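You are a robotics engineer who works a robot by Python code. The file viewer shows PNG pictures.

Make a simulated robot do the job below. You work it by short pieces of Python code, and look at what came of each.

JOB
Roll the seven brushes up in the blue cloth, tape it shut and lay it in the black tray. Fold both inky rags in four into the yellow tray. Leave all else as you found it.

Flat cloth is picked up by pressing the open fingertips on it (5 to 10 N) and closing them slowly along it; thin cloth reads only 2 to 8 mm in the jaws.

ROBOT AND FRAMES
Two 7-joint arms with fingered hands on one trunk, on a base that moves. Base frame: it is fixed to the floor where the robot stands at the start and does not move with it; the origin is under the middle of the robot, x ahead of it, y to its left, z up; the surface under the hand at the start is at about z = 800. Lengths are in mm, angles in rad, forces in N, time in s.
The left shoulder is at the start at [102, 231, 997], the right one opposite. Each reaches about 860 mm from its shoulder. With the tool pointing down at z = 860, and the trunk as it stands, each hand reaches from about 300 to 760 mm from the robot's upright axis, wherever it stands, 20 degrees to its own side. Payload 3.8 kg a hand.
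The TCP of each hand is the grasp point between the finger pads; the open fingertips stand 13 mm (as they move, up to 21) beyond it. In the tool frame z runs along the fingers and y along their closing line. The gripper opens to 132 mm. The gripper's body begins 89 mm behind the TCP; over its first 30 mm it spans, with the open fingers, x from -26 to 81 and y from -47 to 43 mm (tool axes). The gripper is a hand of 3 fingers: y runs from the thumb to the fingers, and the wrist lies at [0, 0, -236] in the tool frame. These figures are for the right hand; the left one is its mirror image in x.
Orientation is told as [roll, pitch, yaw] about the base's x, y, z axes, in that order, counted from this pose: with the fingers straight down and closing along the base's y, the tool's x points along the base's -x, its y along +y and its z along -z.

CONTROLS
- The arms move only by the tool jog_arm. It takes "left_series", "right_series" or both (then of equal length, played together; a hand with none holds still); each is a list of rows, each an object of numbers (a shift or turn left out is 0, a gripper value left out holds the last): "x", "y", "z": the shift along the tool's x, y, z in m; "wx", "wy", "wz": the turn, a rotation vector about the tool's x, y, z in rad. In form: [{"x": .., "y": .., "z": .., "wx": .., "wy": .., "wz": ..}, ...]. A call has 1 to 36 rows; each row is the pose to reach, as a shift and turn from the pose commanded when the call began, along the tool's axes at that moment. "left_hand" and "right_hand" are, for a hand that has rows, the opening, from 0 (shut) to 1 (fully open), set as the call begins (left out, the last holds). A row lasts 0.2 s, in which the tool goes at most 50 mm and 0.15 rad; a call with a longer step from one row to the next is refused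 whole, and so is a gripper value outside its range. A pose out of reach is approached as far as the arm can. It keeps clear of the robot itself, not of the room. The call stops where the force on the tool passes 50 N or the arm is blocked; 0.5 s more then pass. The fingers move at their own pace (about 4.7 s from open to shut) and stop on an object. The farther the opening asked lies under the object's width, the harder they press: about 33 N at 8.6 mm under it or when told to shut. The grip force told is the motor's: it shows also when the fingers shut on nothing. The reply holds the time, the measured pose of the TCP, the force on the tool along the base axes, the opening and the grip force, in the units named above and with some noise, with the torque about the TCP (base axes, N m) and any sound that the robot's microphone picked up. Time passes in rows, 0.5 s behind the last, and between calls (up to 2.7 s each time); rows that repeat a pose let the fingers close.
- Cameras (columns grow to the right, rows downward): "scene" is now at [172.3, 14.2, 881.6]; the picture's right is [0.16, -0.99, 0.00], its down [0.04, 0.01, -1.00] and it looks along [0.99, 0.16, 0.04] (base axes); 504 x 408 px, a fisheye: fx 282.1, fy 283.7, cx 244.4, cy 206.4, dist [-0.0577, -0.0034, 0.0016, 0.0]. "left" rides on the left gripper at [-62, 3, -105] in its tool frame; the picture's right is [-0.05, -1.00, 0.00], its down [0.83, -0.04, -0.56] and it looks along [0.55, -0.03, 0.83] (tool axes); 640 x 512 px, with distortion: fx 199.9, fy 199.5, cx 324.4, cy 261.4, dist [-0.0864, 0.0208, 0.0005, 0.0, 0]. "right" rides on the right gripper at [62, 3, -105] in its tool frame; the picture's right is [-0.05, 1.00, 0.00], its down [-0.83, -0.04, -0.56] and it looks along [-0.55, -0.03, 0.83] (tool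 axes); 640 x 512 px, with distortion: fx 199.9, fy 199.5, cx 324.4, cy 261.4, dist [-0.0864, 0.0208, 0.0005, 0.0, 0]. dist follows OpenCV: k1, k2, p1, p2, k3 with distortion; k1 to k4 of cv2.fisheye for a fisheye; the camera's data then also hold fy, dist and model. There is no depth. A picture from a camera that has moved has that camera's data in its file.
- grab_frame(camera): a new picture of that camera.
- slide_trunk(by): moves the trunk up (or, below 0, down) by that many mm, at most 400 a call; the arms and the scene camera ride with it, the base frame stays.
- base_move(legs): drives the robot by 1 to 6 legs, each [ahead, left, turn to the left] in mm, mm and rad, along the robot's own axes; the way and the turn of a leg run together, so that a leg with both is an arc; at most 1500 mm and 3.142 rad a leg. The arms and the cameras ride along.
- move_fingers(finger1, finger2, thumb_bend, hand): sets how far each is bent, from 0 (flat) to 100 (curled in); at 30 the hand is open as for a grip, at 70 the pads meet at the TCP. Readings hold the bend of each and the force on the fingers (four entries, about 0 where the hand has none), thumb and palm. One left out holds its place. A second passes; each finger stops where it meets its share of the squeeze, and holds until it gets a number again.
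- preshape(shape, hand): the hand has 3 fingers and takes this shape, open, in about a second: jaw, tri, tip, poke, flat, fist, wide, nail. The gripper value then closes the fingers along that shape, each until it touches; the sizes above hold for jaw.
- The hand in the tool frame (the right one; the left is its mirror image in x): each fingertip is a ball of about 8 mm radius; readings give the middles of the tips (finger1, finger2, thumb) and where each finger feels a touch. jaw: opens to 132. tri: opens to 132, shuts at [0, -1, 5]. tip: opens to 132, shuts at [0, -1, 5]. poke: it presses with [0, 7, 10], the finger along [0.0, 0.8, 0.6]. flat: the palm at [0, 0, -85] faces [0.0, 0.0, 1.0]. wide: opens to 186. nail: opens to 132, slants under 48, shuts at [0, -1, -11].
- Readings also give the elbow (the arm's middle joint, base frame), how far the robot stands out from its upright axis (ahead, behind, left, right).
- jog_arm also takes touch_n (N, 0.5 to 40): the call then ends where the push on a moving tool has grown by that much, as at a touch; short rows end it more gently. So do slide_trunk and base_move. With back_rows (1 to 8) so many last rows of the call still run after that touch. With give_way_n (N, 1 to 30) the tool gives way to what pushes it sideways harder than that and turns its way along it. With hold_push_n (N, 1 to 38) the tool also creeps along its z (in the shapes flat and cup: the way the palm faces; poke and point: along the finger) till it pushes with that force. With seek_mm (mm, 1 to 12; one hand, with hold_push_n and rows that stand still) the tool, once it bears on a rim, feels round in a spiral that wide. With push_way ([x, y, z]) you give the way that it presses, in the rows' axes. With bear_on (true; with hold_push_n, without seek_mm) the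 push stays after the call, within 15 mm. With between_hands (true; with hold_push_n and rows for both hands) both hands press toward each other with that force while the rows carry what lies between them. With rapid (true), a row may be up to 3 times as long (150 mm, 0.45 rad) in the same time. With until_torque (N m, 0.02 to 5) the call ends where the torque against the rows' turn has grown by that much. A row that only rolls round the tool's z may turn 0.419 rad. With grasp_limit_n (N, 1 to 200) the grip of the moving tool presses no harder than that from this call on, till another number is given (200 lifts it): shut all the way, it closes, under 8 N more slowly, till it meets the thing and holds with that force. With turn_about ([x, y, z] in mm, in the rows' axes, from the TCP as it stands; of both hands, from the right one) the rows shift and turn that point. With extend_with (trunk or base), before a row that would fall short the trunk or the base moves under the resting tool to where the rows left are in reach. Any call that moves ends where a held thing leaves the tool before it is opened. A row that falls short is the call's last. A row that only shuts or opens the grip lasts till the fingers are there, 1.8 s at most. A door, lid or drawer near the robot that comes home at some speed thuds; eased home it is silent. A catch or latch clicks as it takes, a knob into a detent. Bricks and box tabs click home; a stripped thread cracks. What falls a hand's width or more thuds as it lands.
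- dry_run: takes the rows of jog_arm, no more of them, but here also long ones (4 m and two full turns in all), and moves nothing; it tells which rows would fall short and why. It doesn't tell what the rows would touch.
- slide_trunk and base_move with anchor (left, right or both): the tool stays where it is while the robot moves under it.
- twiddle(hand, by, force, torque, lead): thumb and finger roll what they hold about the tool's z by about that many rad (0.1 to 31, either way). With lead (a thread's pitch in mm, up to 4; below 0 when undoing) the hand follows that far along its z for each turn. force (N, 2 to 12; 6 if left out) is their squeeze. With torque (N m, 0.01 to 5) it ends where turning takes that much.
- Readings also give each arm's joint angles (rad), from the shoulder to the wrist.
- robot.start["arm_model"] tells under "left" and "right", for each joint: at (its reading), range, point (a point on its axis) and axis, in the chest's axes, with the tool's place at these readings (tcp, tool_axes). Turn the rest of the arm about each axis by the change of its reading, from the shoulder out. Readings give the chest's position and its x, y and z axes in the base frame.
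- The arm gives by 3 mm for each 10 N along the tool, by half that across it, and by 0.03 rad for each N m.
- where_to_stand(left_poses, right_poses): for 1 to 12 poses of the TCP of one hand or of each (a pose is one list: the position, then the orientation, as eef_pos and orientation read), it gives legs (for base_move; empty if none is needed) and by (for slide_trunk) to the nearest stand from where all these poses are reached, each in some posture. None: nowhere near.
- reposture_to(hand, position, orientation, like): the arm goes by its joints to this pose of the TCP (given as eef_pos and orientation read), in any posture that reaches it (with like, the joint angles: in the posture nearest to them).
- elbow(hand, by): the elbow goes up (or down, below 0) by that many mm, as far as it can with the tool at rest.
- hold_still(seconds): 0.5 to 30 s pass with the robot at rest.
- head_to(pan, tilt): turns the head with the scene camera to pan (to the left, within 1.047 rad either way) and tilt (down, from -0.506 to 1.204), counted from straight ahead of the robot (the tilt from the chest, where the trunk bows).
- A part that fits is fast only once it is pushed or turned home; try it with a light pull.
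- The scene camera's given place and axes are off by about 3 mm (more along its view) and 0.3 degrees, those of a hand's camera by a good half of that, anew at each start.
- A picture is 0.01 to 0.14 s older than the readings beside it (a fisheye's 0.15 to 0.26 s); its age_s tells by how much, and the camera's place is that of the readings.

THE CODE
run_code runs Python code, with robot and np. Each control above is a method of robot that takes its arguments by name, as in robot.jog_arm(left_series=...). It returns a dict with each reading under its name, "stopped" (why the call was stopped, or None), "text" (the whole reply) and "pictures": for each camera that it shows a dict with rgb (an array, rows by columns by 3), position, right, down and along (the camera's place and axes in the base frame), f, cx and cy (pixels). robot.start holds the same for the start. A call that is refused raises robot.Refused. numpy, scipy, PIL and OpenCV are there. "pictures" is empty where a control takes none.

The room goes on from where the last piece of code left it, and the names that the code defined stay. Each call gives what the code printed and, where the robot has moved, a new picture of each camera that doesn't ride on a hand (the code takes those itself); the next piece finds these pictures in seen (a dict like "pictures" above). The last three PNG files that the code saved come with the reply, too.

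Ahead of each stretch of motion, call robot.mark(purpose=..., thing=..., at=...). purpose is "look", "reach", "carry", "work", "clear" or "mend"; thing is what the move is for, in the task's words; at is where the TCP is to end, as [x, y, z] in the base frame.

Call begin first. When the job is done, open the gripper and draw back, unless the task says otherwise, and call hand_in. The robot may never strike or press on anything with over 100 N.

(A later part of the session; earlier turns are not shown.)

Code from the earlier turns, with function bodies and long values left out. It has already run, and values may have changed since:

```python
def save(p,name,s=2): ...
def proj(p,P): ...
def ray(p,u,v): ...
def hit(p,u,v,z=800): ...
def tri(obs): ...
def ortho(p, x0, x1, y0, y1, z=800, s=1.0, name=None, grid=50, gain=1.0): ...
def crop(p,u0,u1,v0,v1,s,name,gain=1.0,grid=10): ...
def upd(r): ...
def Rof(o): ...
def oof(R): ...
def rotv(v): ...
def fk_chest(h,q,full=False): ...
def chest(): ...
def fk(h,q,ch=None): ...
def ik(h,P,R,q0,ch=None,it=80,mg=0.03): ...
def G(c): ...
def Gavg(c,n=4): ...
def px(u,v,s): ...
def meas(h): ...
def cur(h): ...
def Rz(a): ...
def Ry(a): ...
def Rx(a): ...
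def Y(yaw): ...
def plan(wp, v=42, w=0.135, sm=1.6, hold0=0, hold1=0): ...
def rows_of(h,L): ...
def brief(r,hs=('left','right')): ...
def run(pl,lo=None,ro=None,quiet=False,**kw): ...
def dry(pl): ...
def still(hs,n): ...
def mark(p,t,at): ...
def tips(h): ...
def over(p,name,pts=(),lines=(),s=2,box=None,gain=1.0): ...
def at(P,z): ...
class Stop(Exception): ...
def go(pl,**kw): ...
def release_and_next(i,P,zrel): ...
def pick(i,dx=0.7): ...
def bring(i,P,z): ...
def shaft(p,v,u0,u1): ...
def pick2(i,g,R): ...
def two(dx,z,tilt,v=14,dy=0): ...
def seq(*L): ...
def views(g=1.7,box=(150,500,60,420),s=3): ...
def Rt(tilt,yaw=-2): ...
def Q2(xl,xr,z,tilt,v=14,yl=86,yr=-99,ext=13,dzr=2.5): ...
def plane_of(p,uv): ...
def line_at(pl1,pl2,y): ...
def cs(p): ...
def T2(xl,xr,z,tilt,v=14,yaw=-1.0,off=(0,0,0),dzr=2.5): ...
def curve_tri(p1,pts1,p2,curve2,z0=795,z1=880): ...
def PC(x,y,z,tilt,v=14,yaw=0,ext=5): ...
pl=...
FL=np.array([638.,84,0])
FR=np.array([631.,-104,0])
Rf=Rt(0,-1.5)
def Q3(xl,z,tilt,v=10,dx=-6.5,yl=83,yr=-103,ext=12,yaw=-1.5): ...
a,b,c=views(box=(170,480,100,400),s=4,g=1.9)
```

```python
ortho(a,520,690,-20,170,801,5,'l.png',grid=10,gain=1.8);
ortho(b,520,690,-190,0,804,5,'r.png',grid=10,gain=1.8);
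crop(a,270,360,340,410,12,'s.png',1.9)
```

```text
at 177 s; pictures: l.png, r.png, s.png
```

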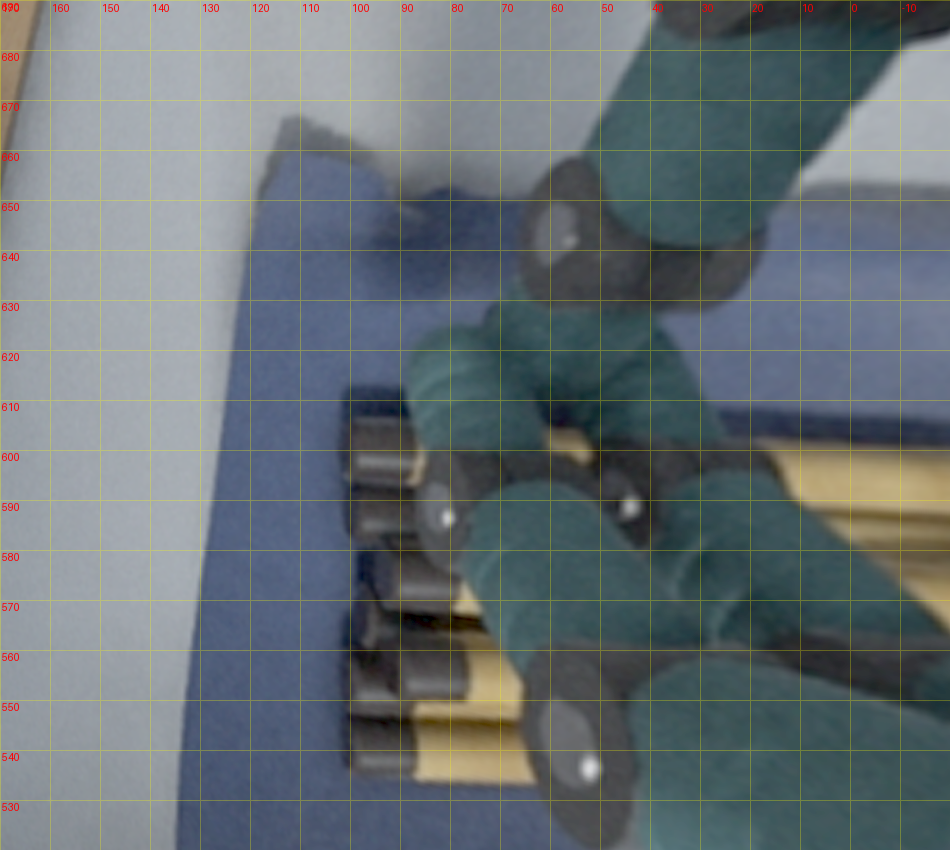

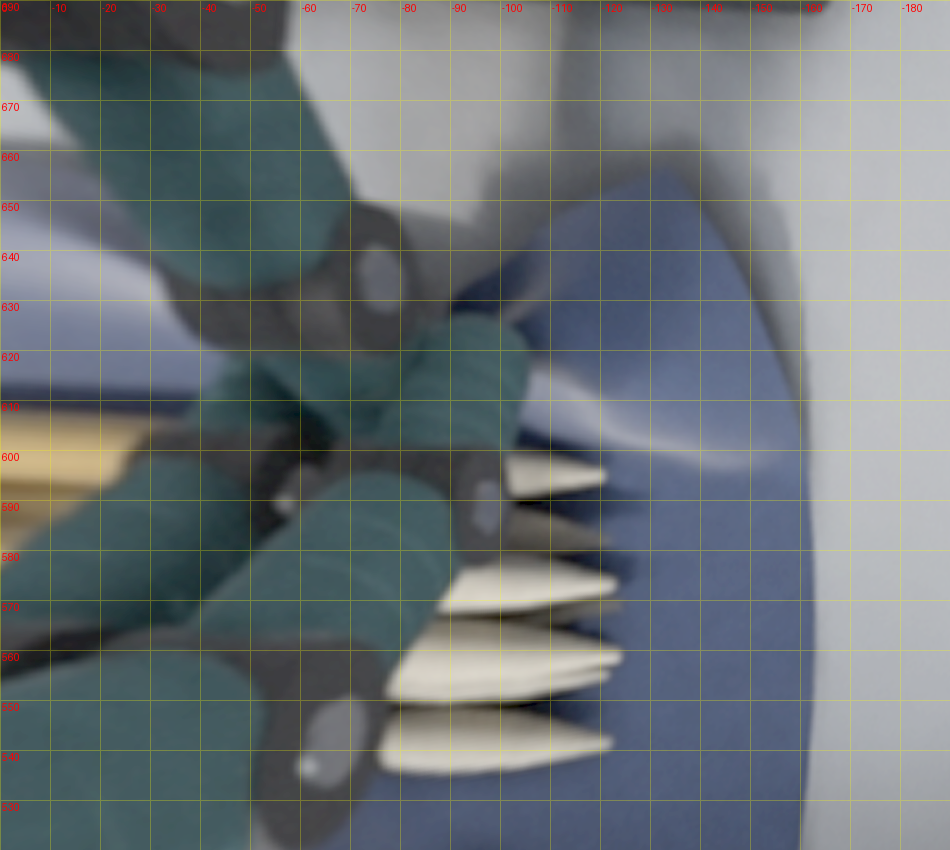

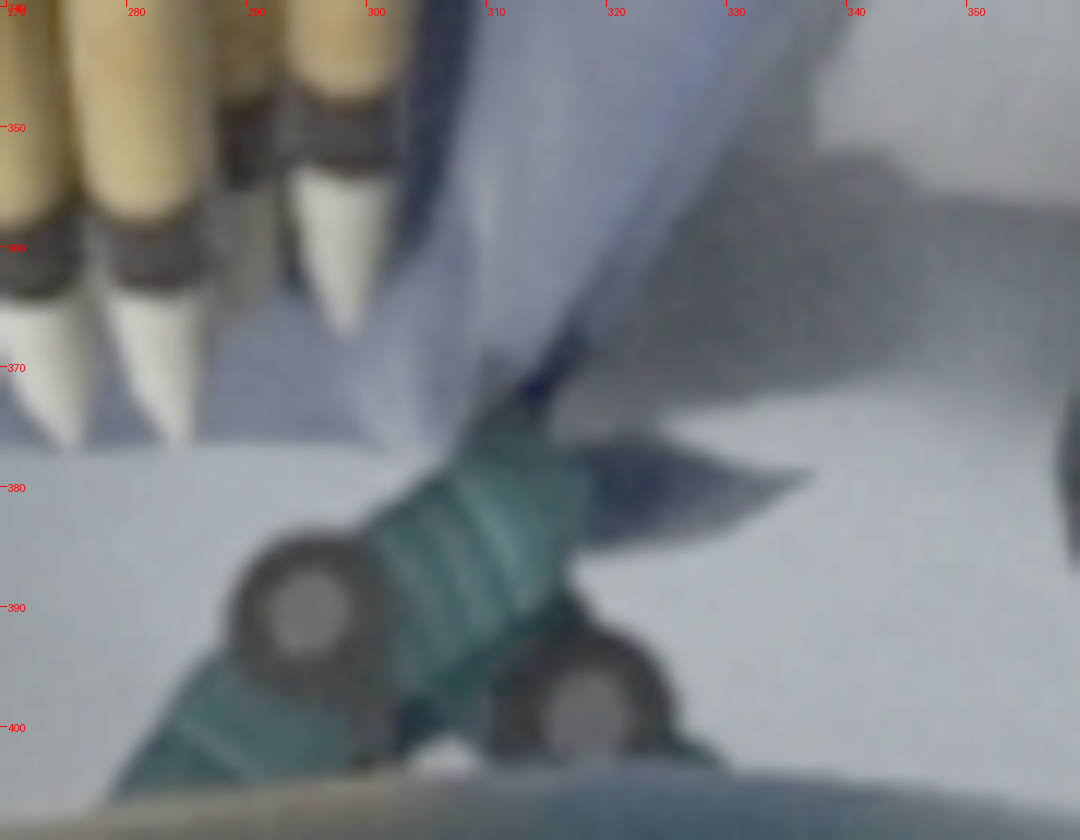

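```python
FL=np.array([640.5,78,0])
mark('mend','the far edge of the blue cloth',at(FL,813))
go(plan({'left':[(at(FL,840),Rf,10),(at(FL,814.5),Rf,12)]},sm=1),lo=27,quiet=True)
r=run(still(['left'],3),hold_push_n=6,quiet=True)
r=run(still(['left'],5),lo=0,hold_push_n=6,grasp_limit_n=13)
a,b,c=views(box=(190,450,130,400),s=4,g=1.9)
```

```text
t 183.4 stopped: None
  left [640.2, 78.0, 812.7] [ 0.1 -0.2 88.4] F [-1.0, 0.7, 6.6] w 0.0 grip 13.3 tips [[-12.1, 6.6, 3.8], [12.5, 5.1, 4.8], [-0.3, -4.7, 4.1]] q [1.782, 0.571, -1.941, 1.344, -1.278, 0.981, 0.991]
  >> left_mean force: [-0.86, 0.17, 5.25]
  >> left_touch: [-, -, [2.6, -6.3, 14.0]]
  >> right_mean force: [-0.16, -0.05, 0.03]
  >> left joints allow a turn about the tool's z of: [4.014, -2.443]
at 184 s; pictures: scene, l.png, r.png, s.png
```

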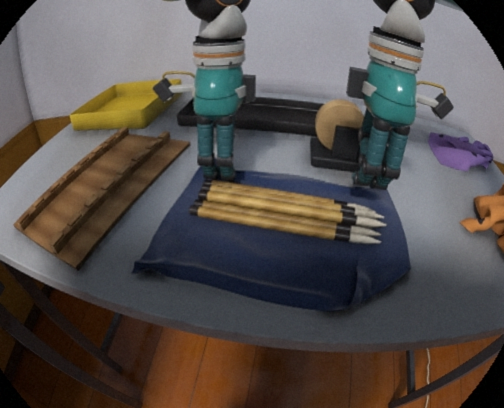

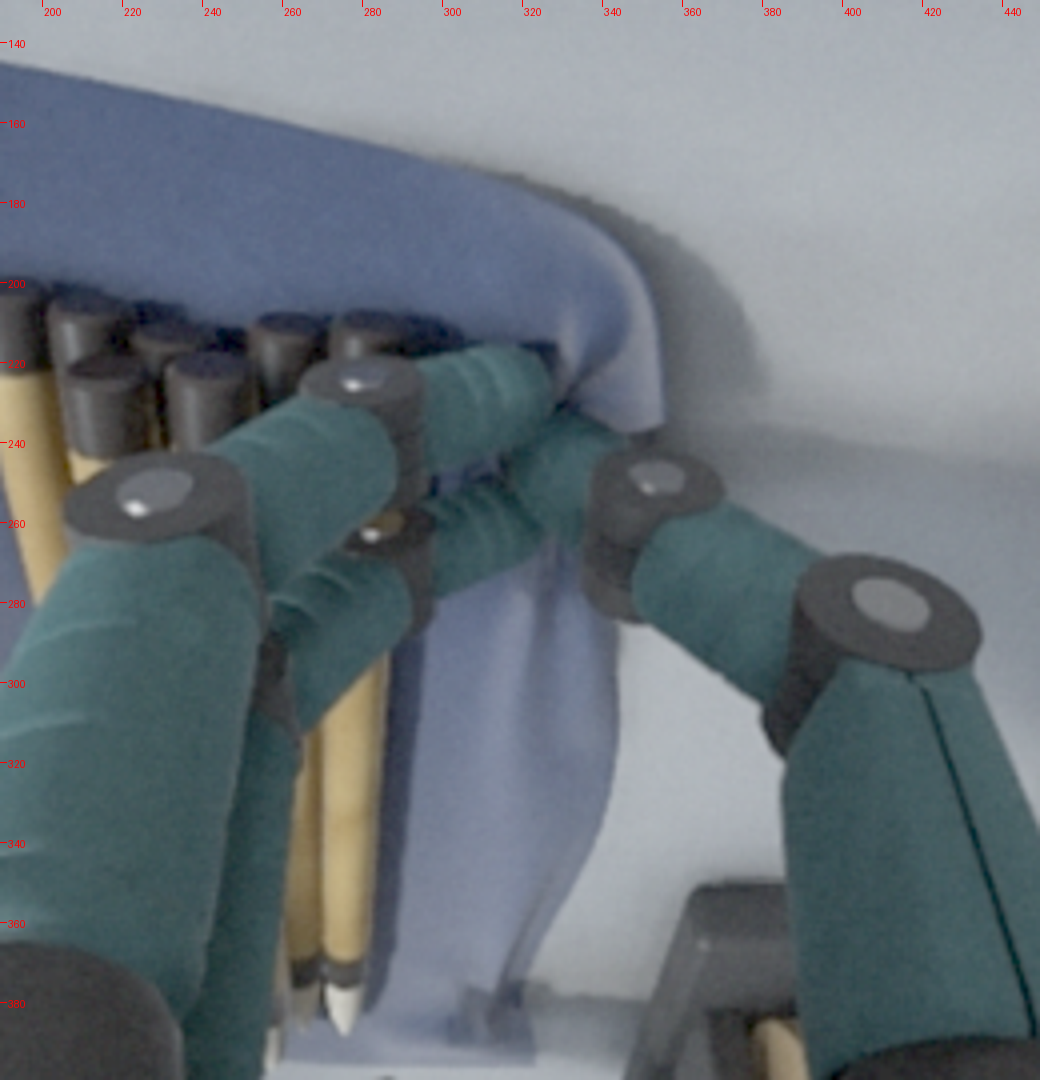

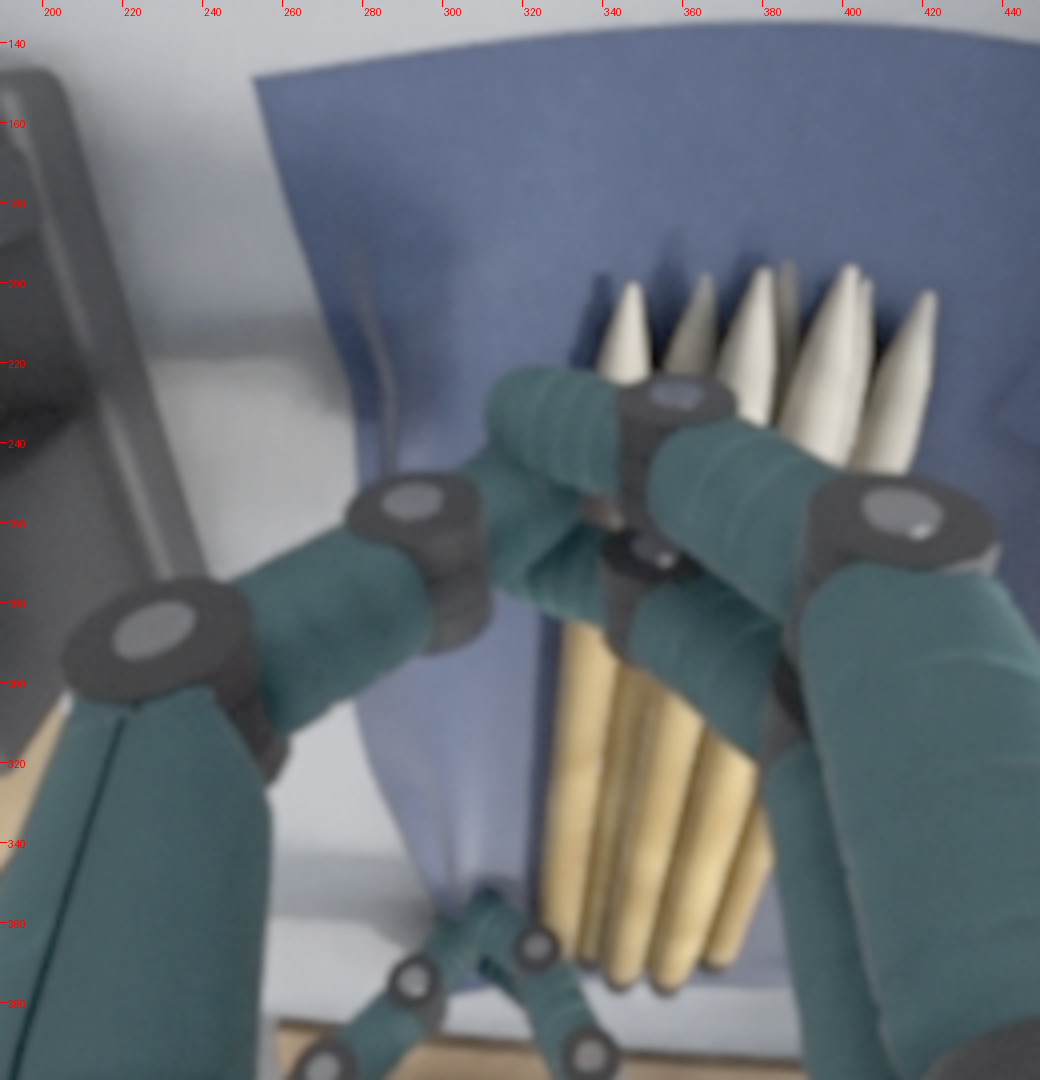

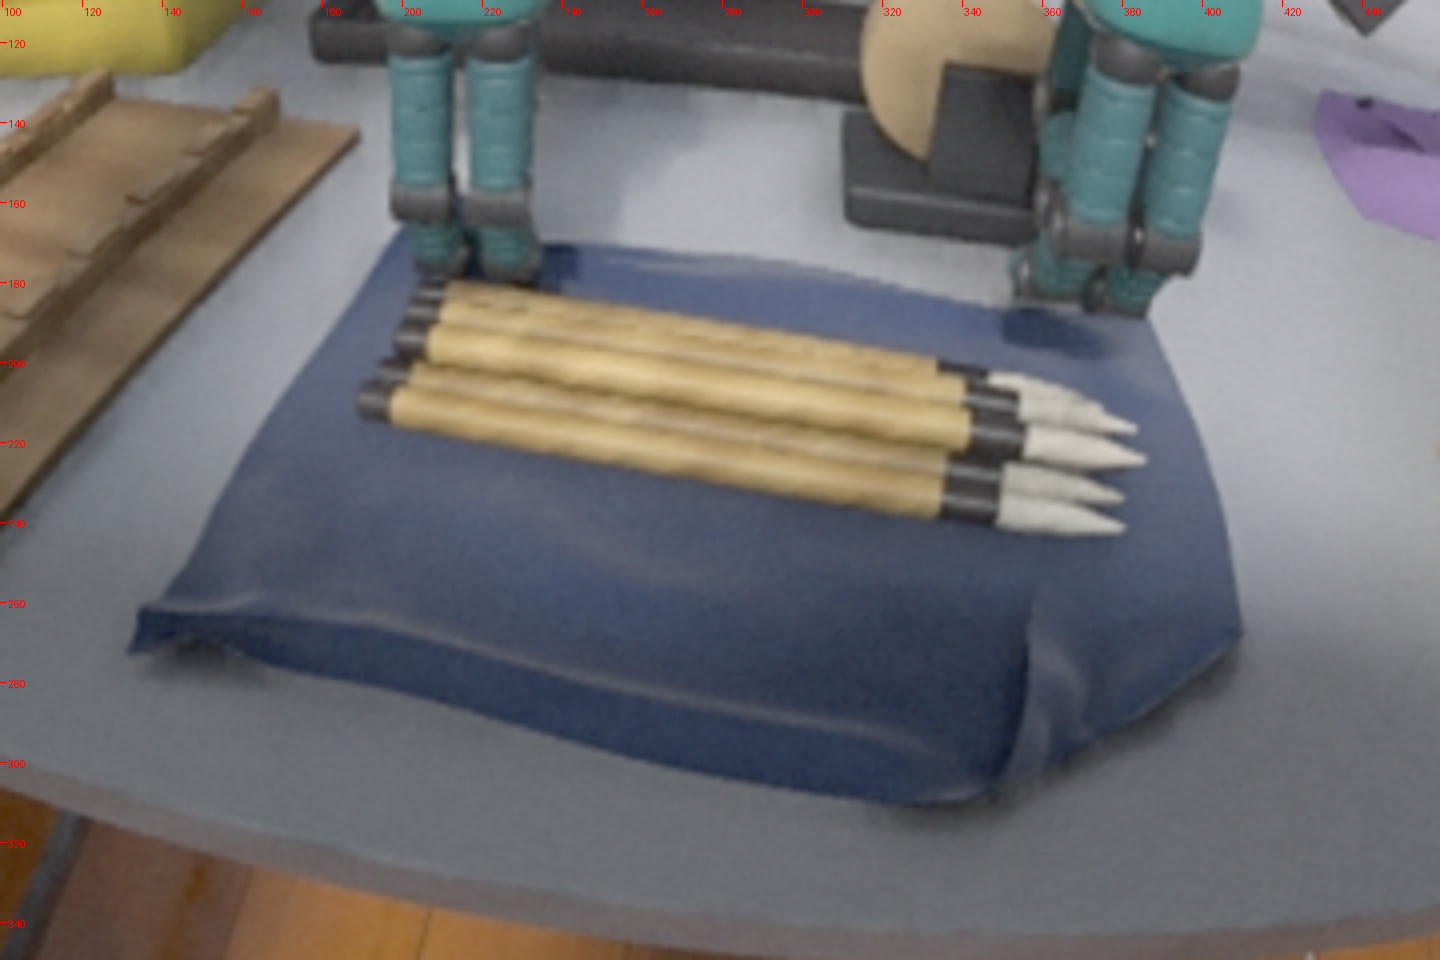

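```python
ortho(a,520,690,-20,170,801,5,'l.png',grid=10,gain=1.8);
ortho(b,520,690,-190,0,804,5,'r.png',grid=10,gain=1.8);
```

```text
at 184 s; pictures: l.png, r.png
```

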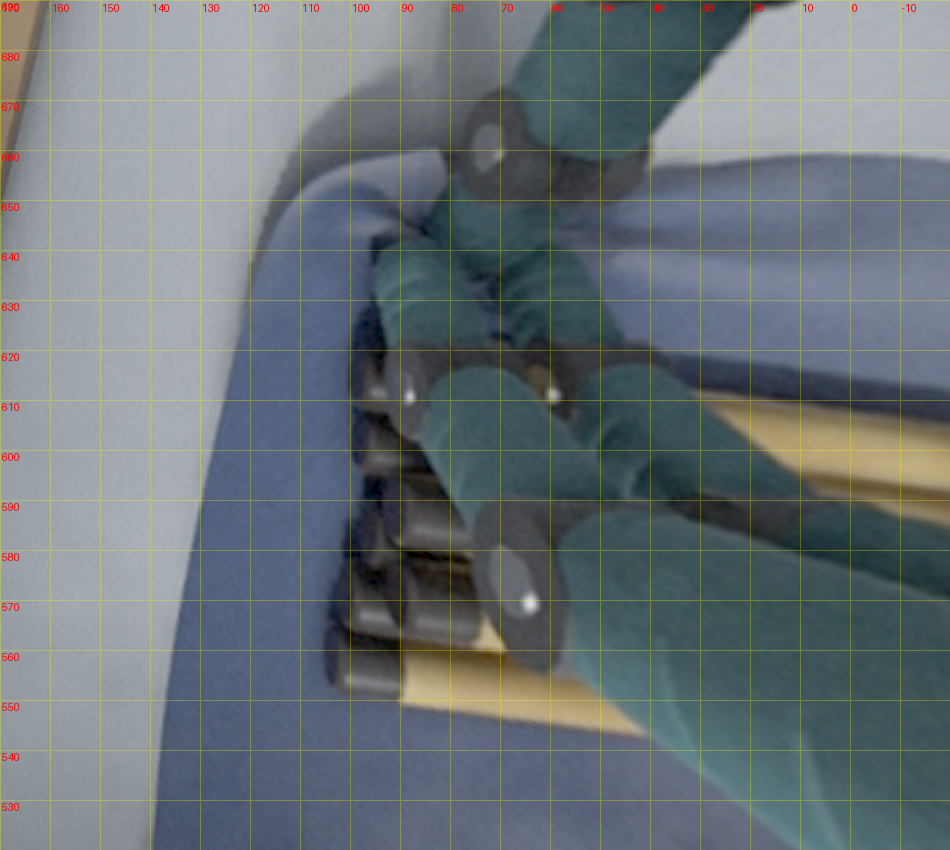

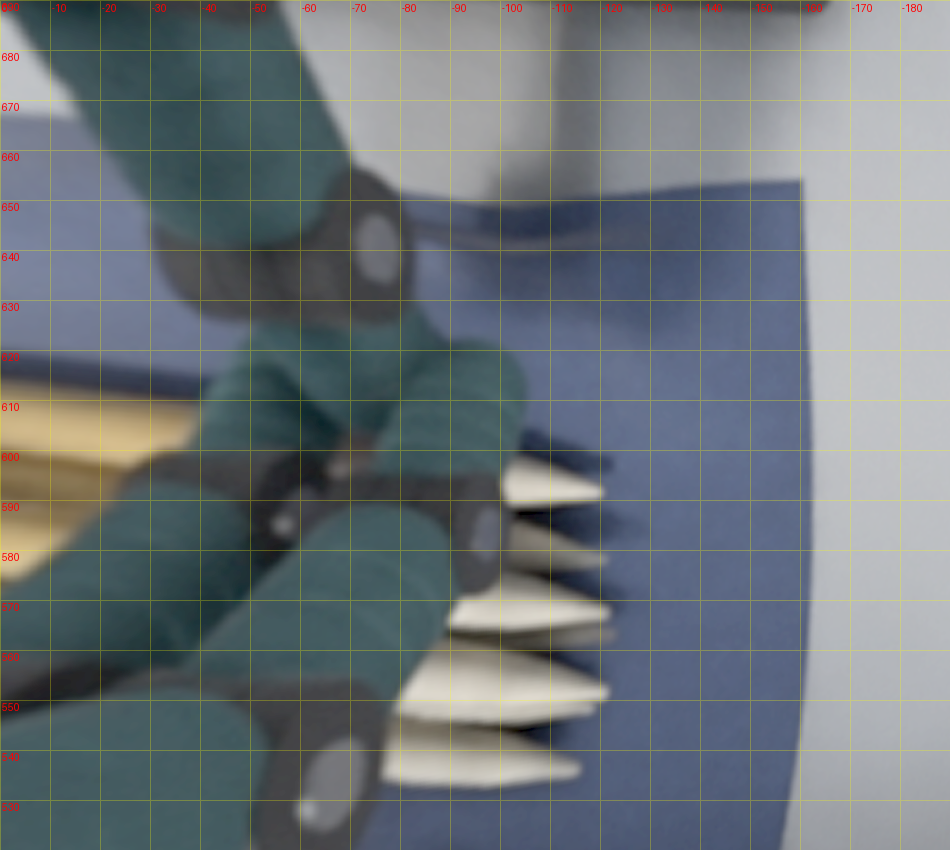

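```python
FR=np.array([633.3,-104,0])
mark('mend','the far edge of the blue cloth',at(FR,816))
go(plan({'right':[(at(FR,842),Rf,10),(at(FR,818),Rf,12)]},sm=1),ro=26,quiet=True)
r=run(still(['right'],3),hold_push_n=6,quiet=True)
r=run(still(['right'],5),ro=0,hold_push_n=6,grasp_limit_n=13)
mark('work','roll the brushes up in the blue cloth',[624,78,836])
r=go(plan(seq(Q3(637,812,0,8,dx=-7,yl=78),Q3(626,824,-2,8,dx=-7,yl=78)),sm=1.2))
a,b,c=views(box=(170,480,100,400),s=4,g=1.9)
```

```text
t 190.5 stopped: None
  right [634.4, -103.3, 817.1] [-0.2  0.1 88.5] F [-1.5, 0.6, 7.9] w 0.0 grip 13.3 tips [[11.8, 6.2, 6.1], [-12.0, 6.6, 5.9], [0.7, -5.8, 5.5]] q [1.686, 0.684, -1.785, 1.433, 1.702, -1.072, -2.061]
  >> left_mean force: [-0.73, -0.03, 5.71]
  >> left_touch: [-, -, [2.7, -5.6, 13.6]]
  >> right_mean force: [-0.15, 0.94, 5.03]
  >> right_touch: [-, -, [-1.2, -5.6, 15.4]]
  >> right joints allow a turn about the tool's z of: [5.411, -0.873]
t 191.9 stopped: None
  left [625.2, 78.9, 833.7] [-1.8  0.  88.4] F [-0.4, -1.1, -0.6] w 0.0 grip 12.8 tips [[-12.1, 6.6, 3.8], [12.5, 5.1, 4.8], [0.1, -3.6, 3.6]] q [1.847, 0.634, -1.958, 1.499, -1.33, 0.946, 1.1]
  right [618.7, -103.3, 836.1] [-1.7  0.  88.5] F [0.1, 0.7, 0.1] w 0.0 grip 13.6 tips [[11.8, 6.2, 6.1], [-12.2, 5.2, 6.0], [0.7, -5.8, 5.5]] q [1.728, 0.742, -1.787, 1.571, 1.656, -1.066, -1.963]
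  >> left joints allow a turn about the tool's z of: [4.014, -2.269]
  >> right joints allow a turn about the tool's z of: [5.411, -1.047]
at 192 s; pictures: scene, l.png, r.png, s.png
```

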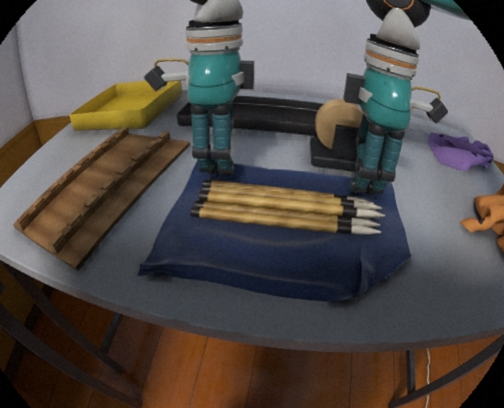

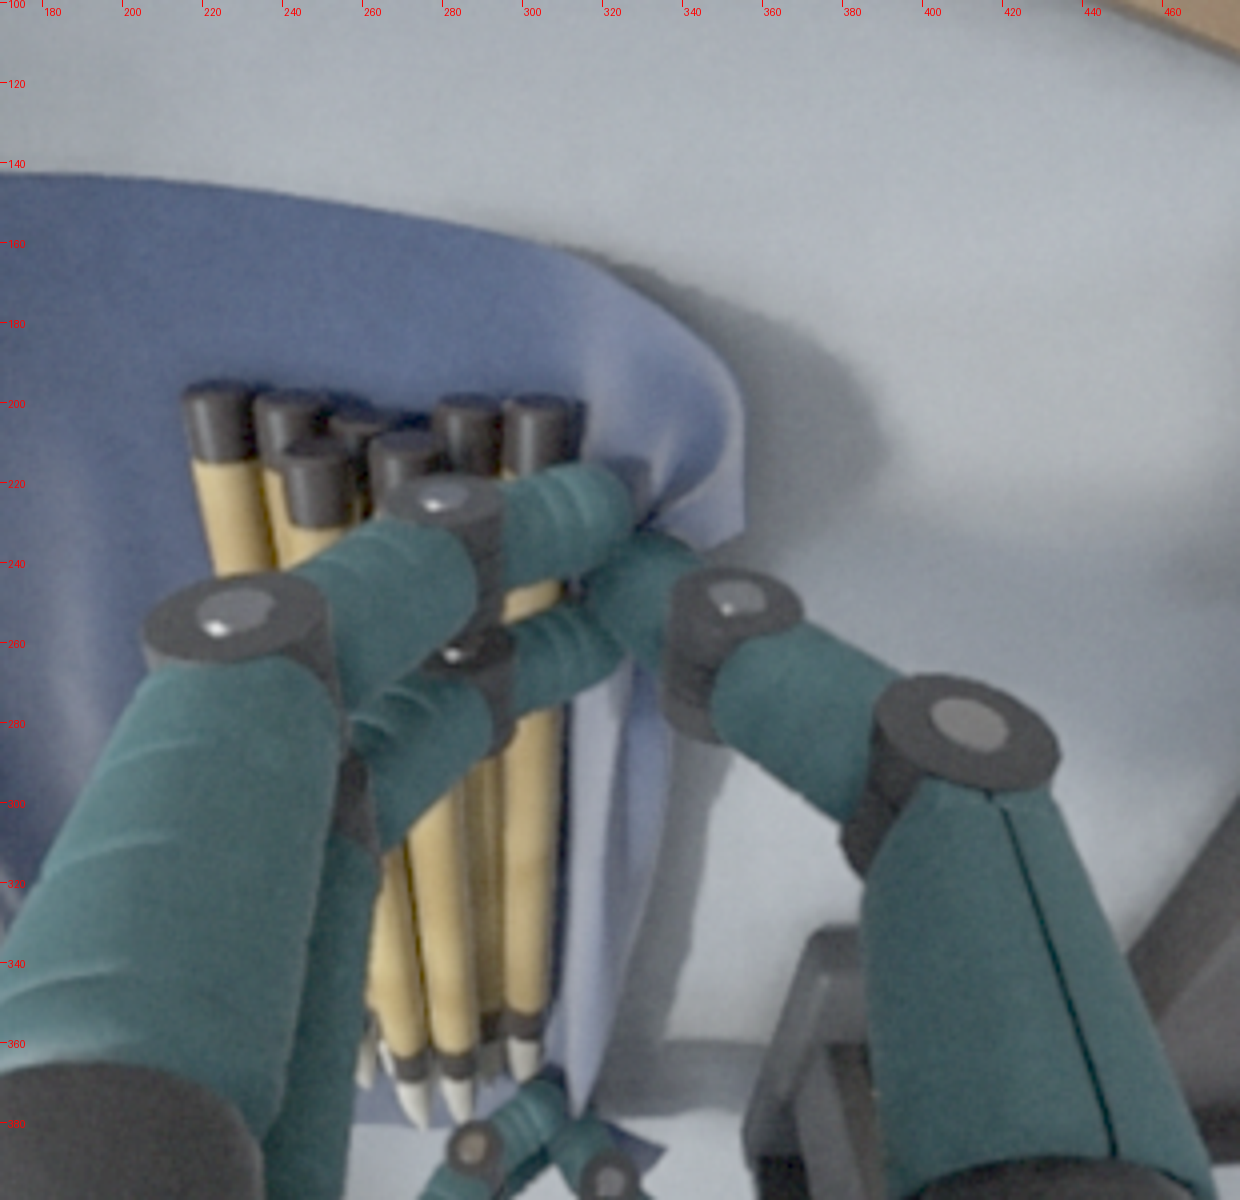

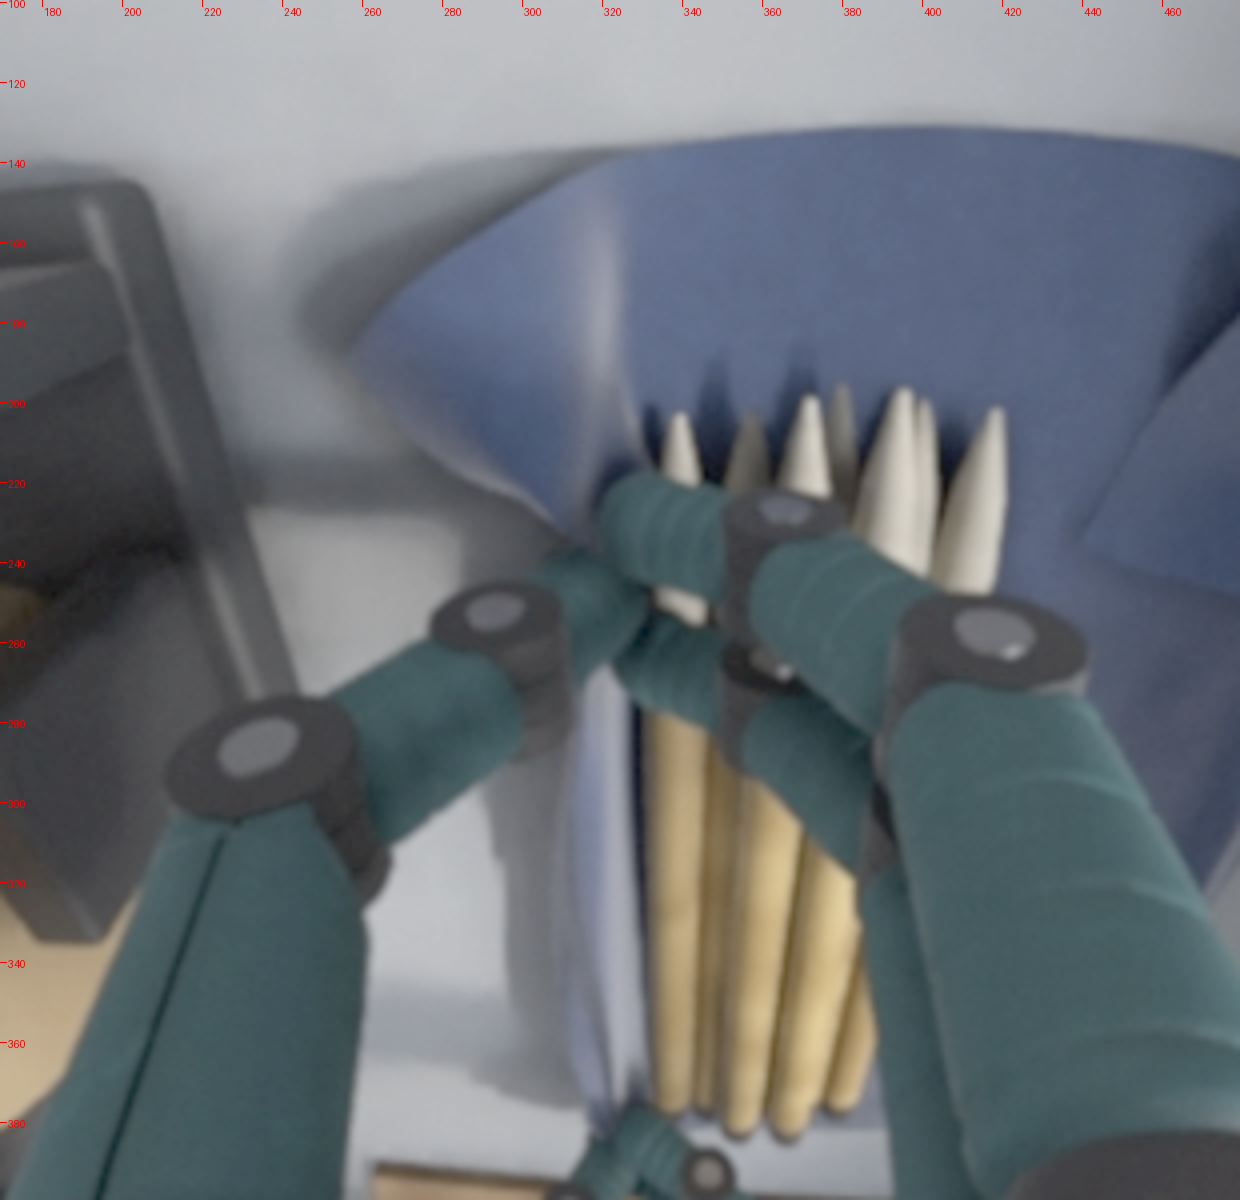

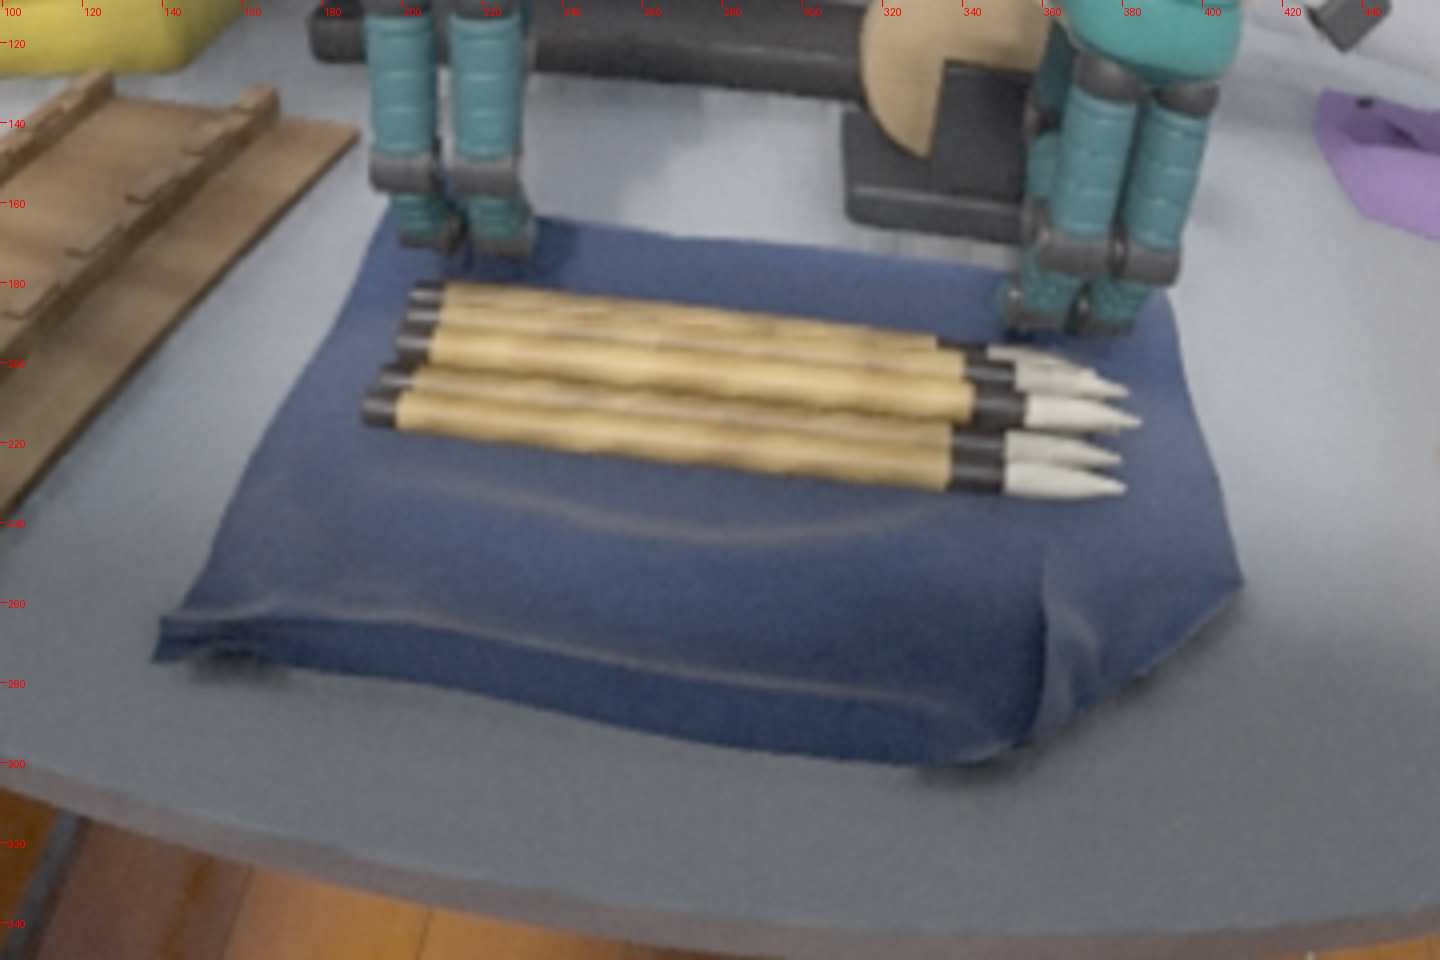

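```python
mark('work','roll the brushes up in the blue cloth',[605,78,852])
r=go(plan(seq(Q3(619,828,-3,5,dx=-7,yl=78),Q3(605,841,-5,5,dx=-6,yl=78)),sm=1.2))
a,b,c=views(box=(170,480,100,400),s=4,g=1.9)
```

```text
t 193.7 stopped: None
  left [603.9, 79.1, 851.0] [-4.8  0.1 88.5] F [-0.6, -0.9, -0.6] w 0.0 grip 13.0 tips [[-12.1, 6.6, 3.8], [12.5, 5.1, 4.8], [0.1, -3.6, 3.6]] q [1.915, 0.682, -1.99, 1.67, -1.424, 0.899, 1.26]
  right [597.6, -103.8, 853.1] [-4.6 -0.1 88.5] F [0.0, 0.7, 0.0] w 0.0 grip 12.7 tips [[11.8, 6.2, 6.1], [-12.2, 5.2, 6.0], [0.7, -5.8, 5.5]] q [1.77, 0.801, -1.798, 1.737, 1.573, -1.051, -1.822]
  >> left joints allow a turn about the tool's z of: [4.189, -1.745]
  >> right joints allow a turn about the tool's z of: [4.712, -1.047]
at 194 s; pictures: scene, l.png, r.png, s.png
```

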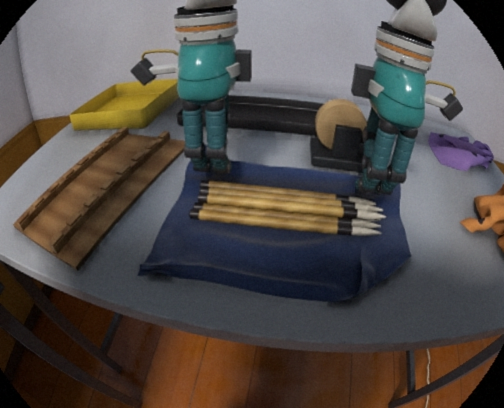

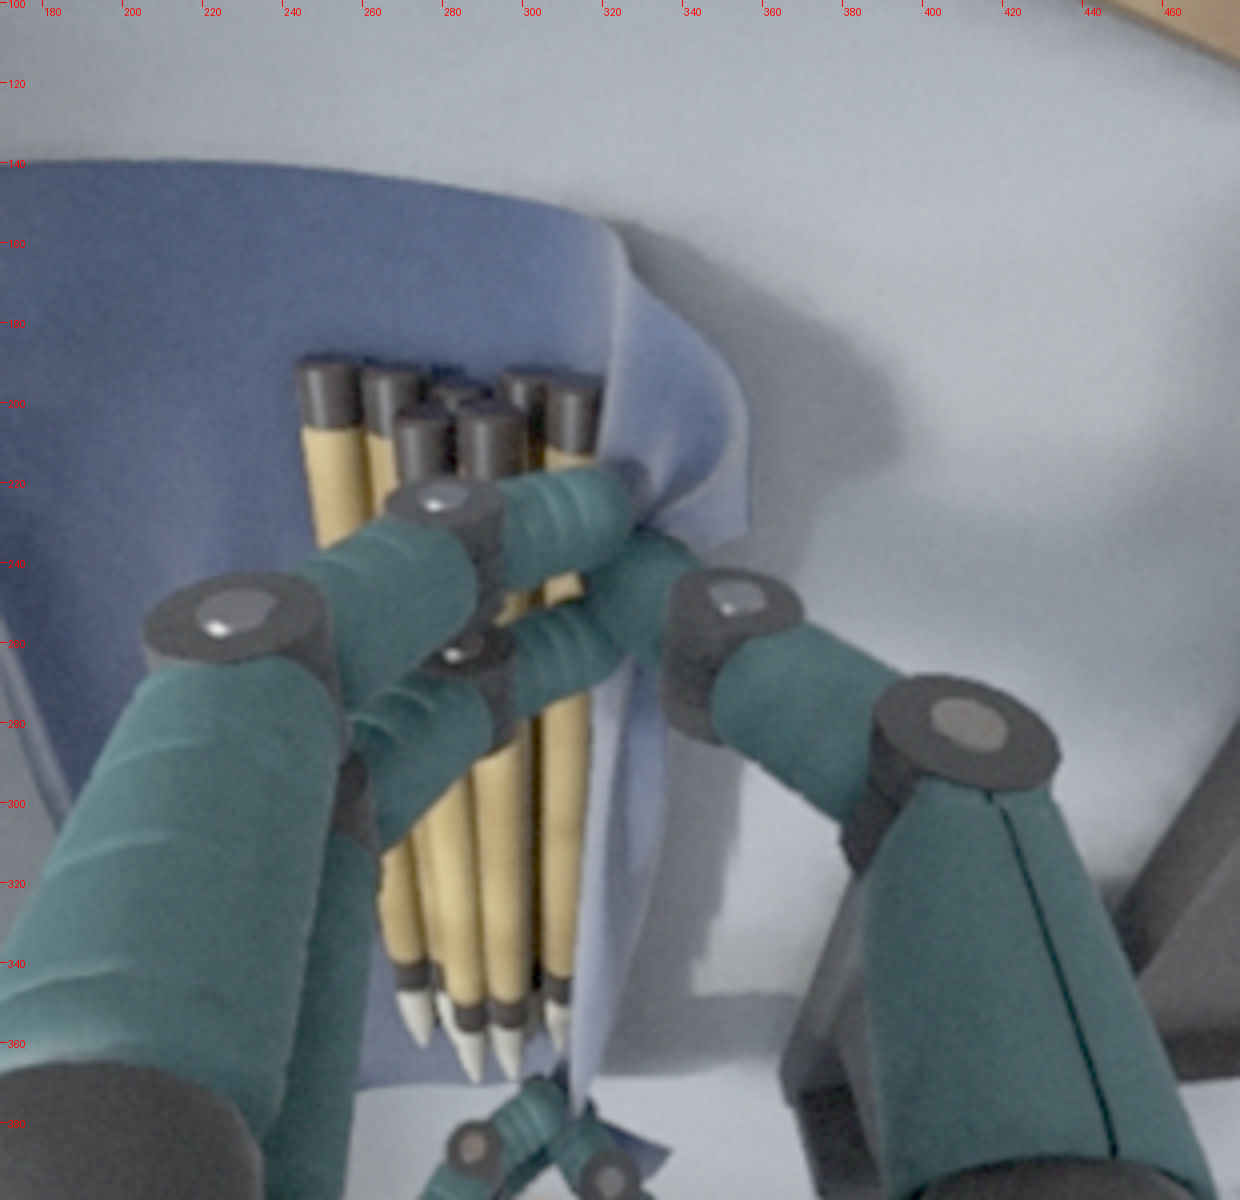

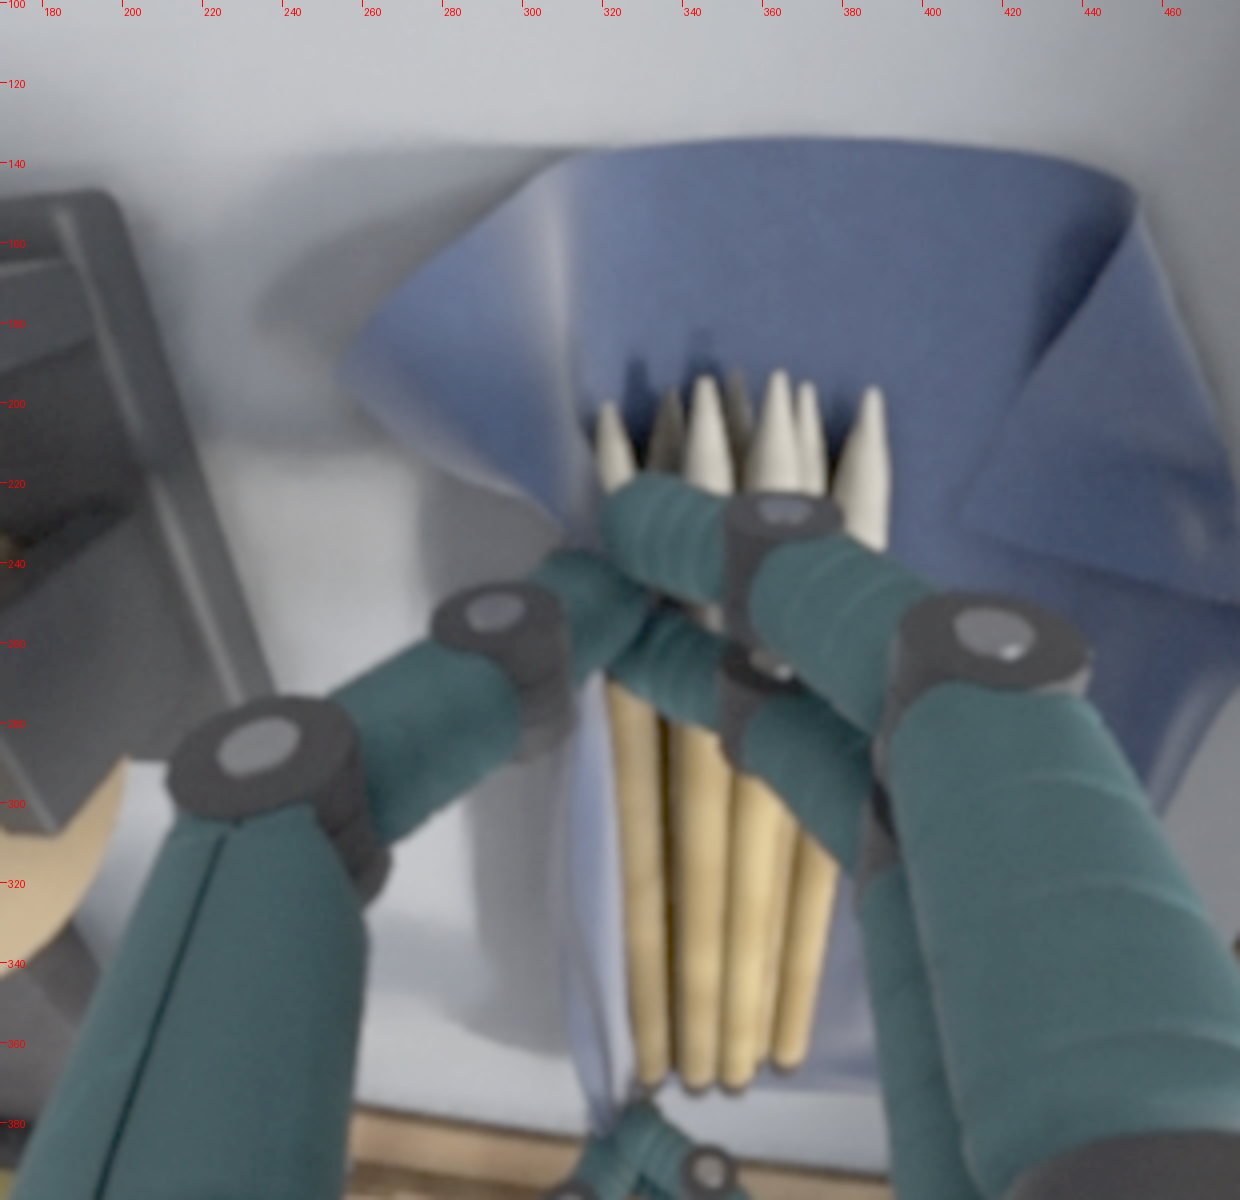

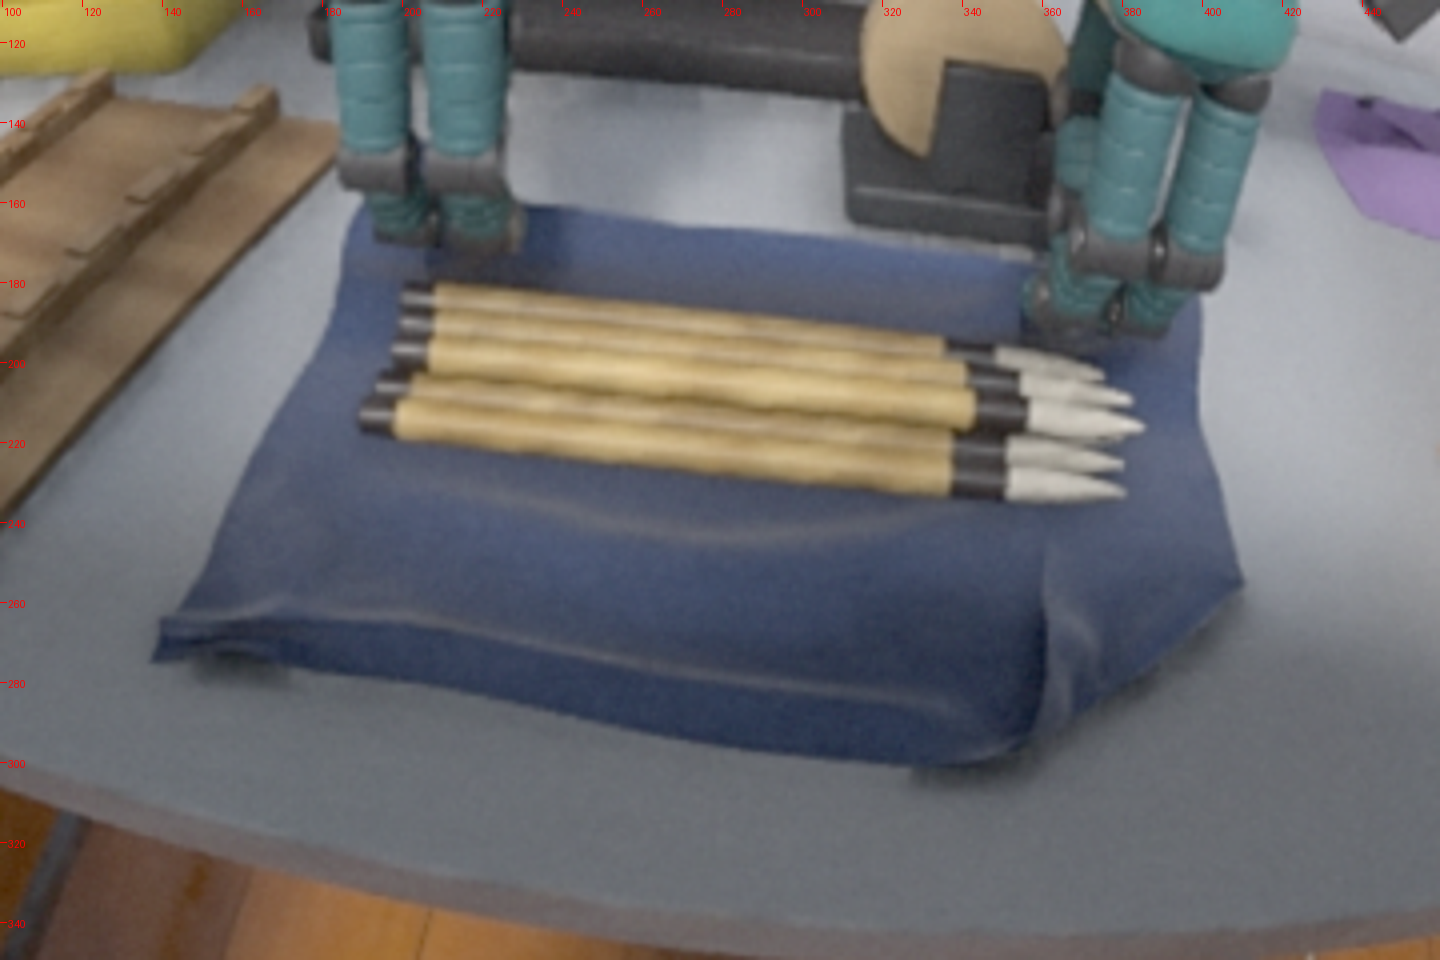

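```python
mark('work','roll the brushes up in the blue cloth',[590,78,864])
r=go(plan(seq(Q3(590,853,-8,5,dx=-5,yl=78)),sm=1.2))
a,b,c=views(box=(170,480,100,400),s=4,g=1.9)
```

```text
t 195.3 stopped: None
  left [588.7, 78.7, 862.5] [-7.7 -0.1 88.4] F [-0.6, -0.4, -0.2] w 0.0 grip 12.7 tips [[-12.1, 6.6, 3.8], [12.5, 5.1, 4.8], [0.1, -3.6, 3.6]] q [1.97, 0.709, -2.014, 1.794, -1.518, 0.873, 1.4]
  right [582.6, -103.7, 864.8] [-7.7 -0.1 88.4] F [0.1, 0.2, -0.1] w 0.0 grip 13.1 tips [[11.8, 6.2, 6.1], [-12.2, 5.2, 6.0], [0.7, -5.8, 5.5]] q [1.82, 0.834, -1.831, 1.862, 1.491, -1.03, -1.693]
  >> left joints allow a turn about the tool's z of: [4.363, -1.571]
  >> right joints allow a turn about the tool's z of: [4.712, -1.222]
at 195 s; pictures: scene, l.png, r.png, s.png
```

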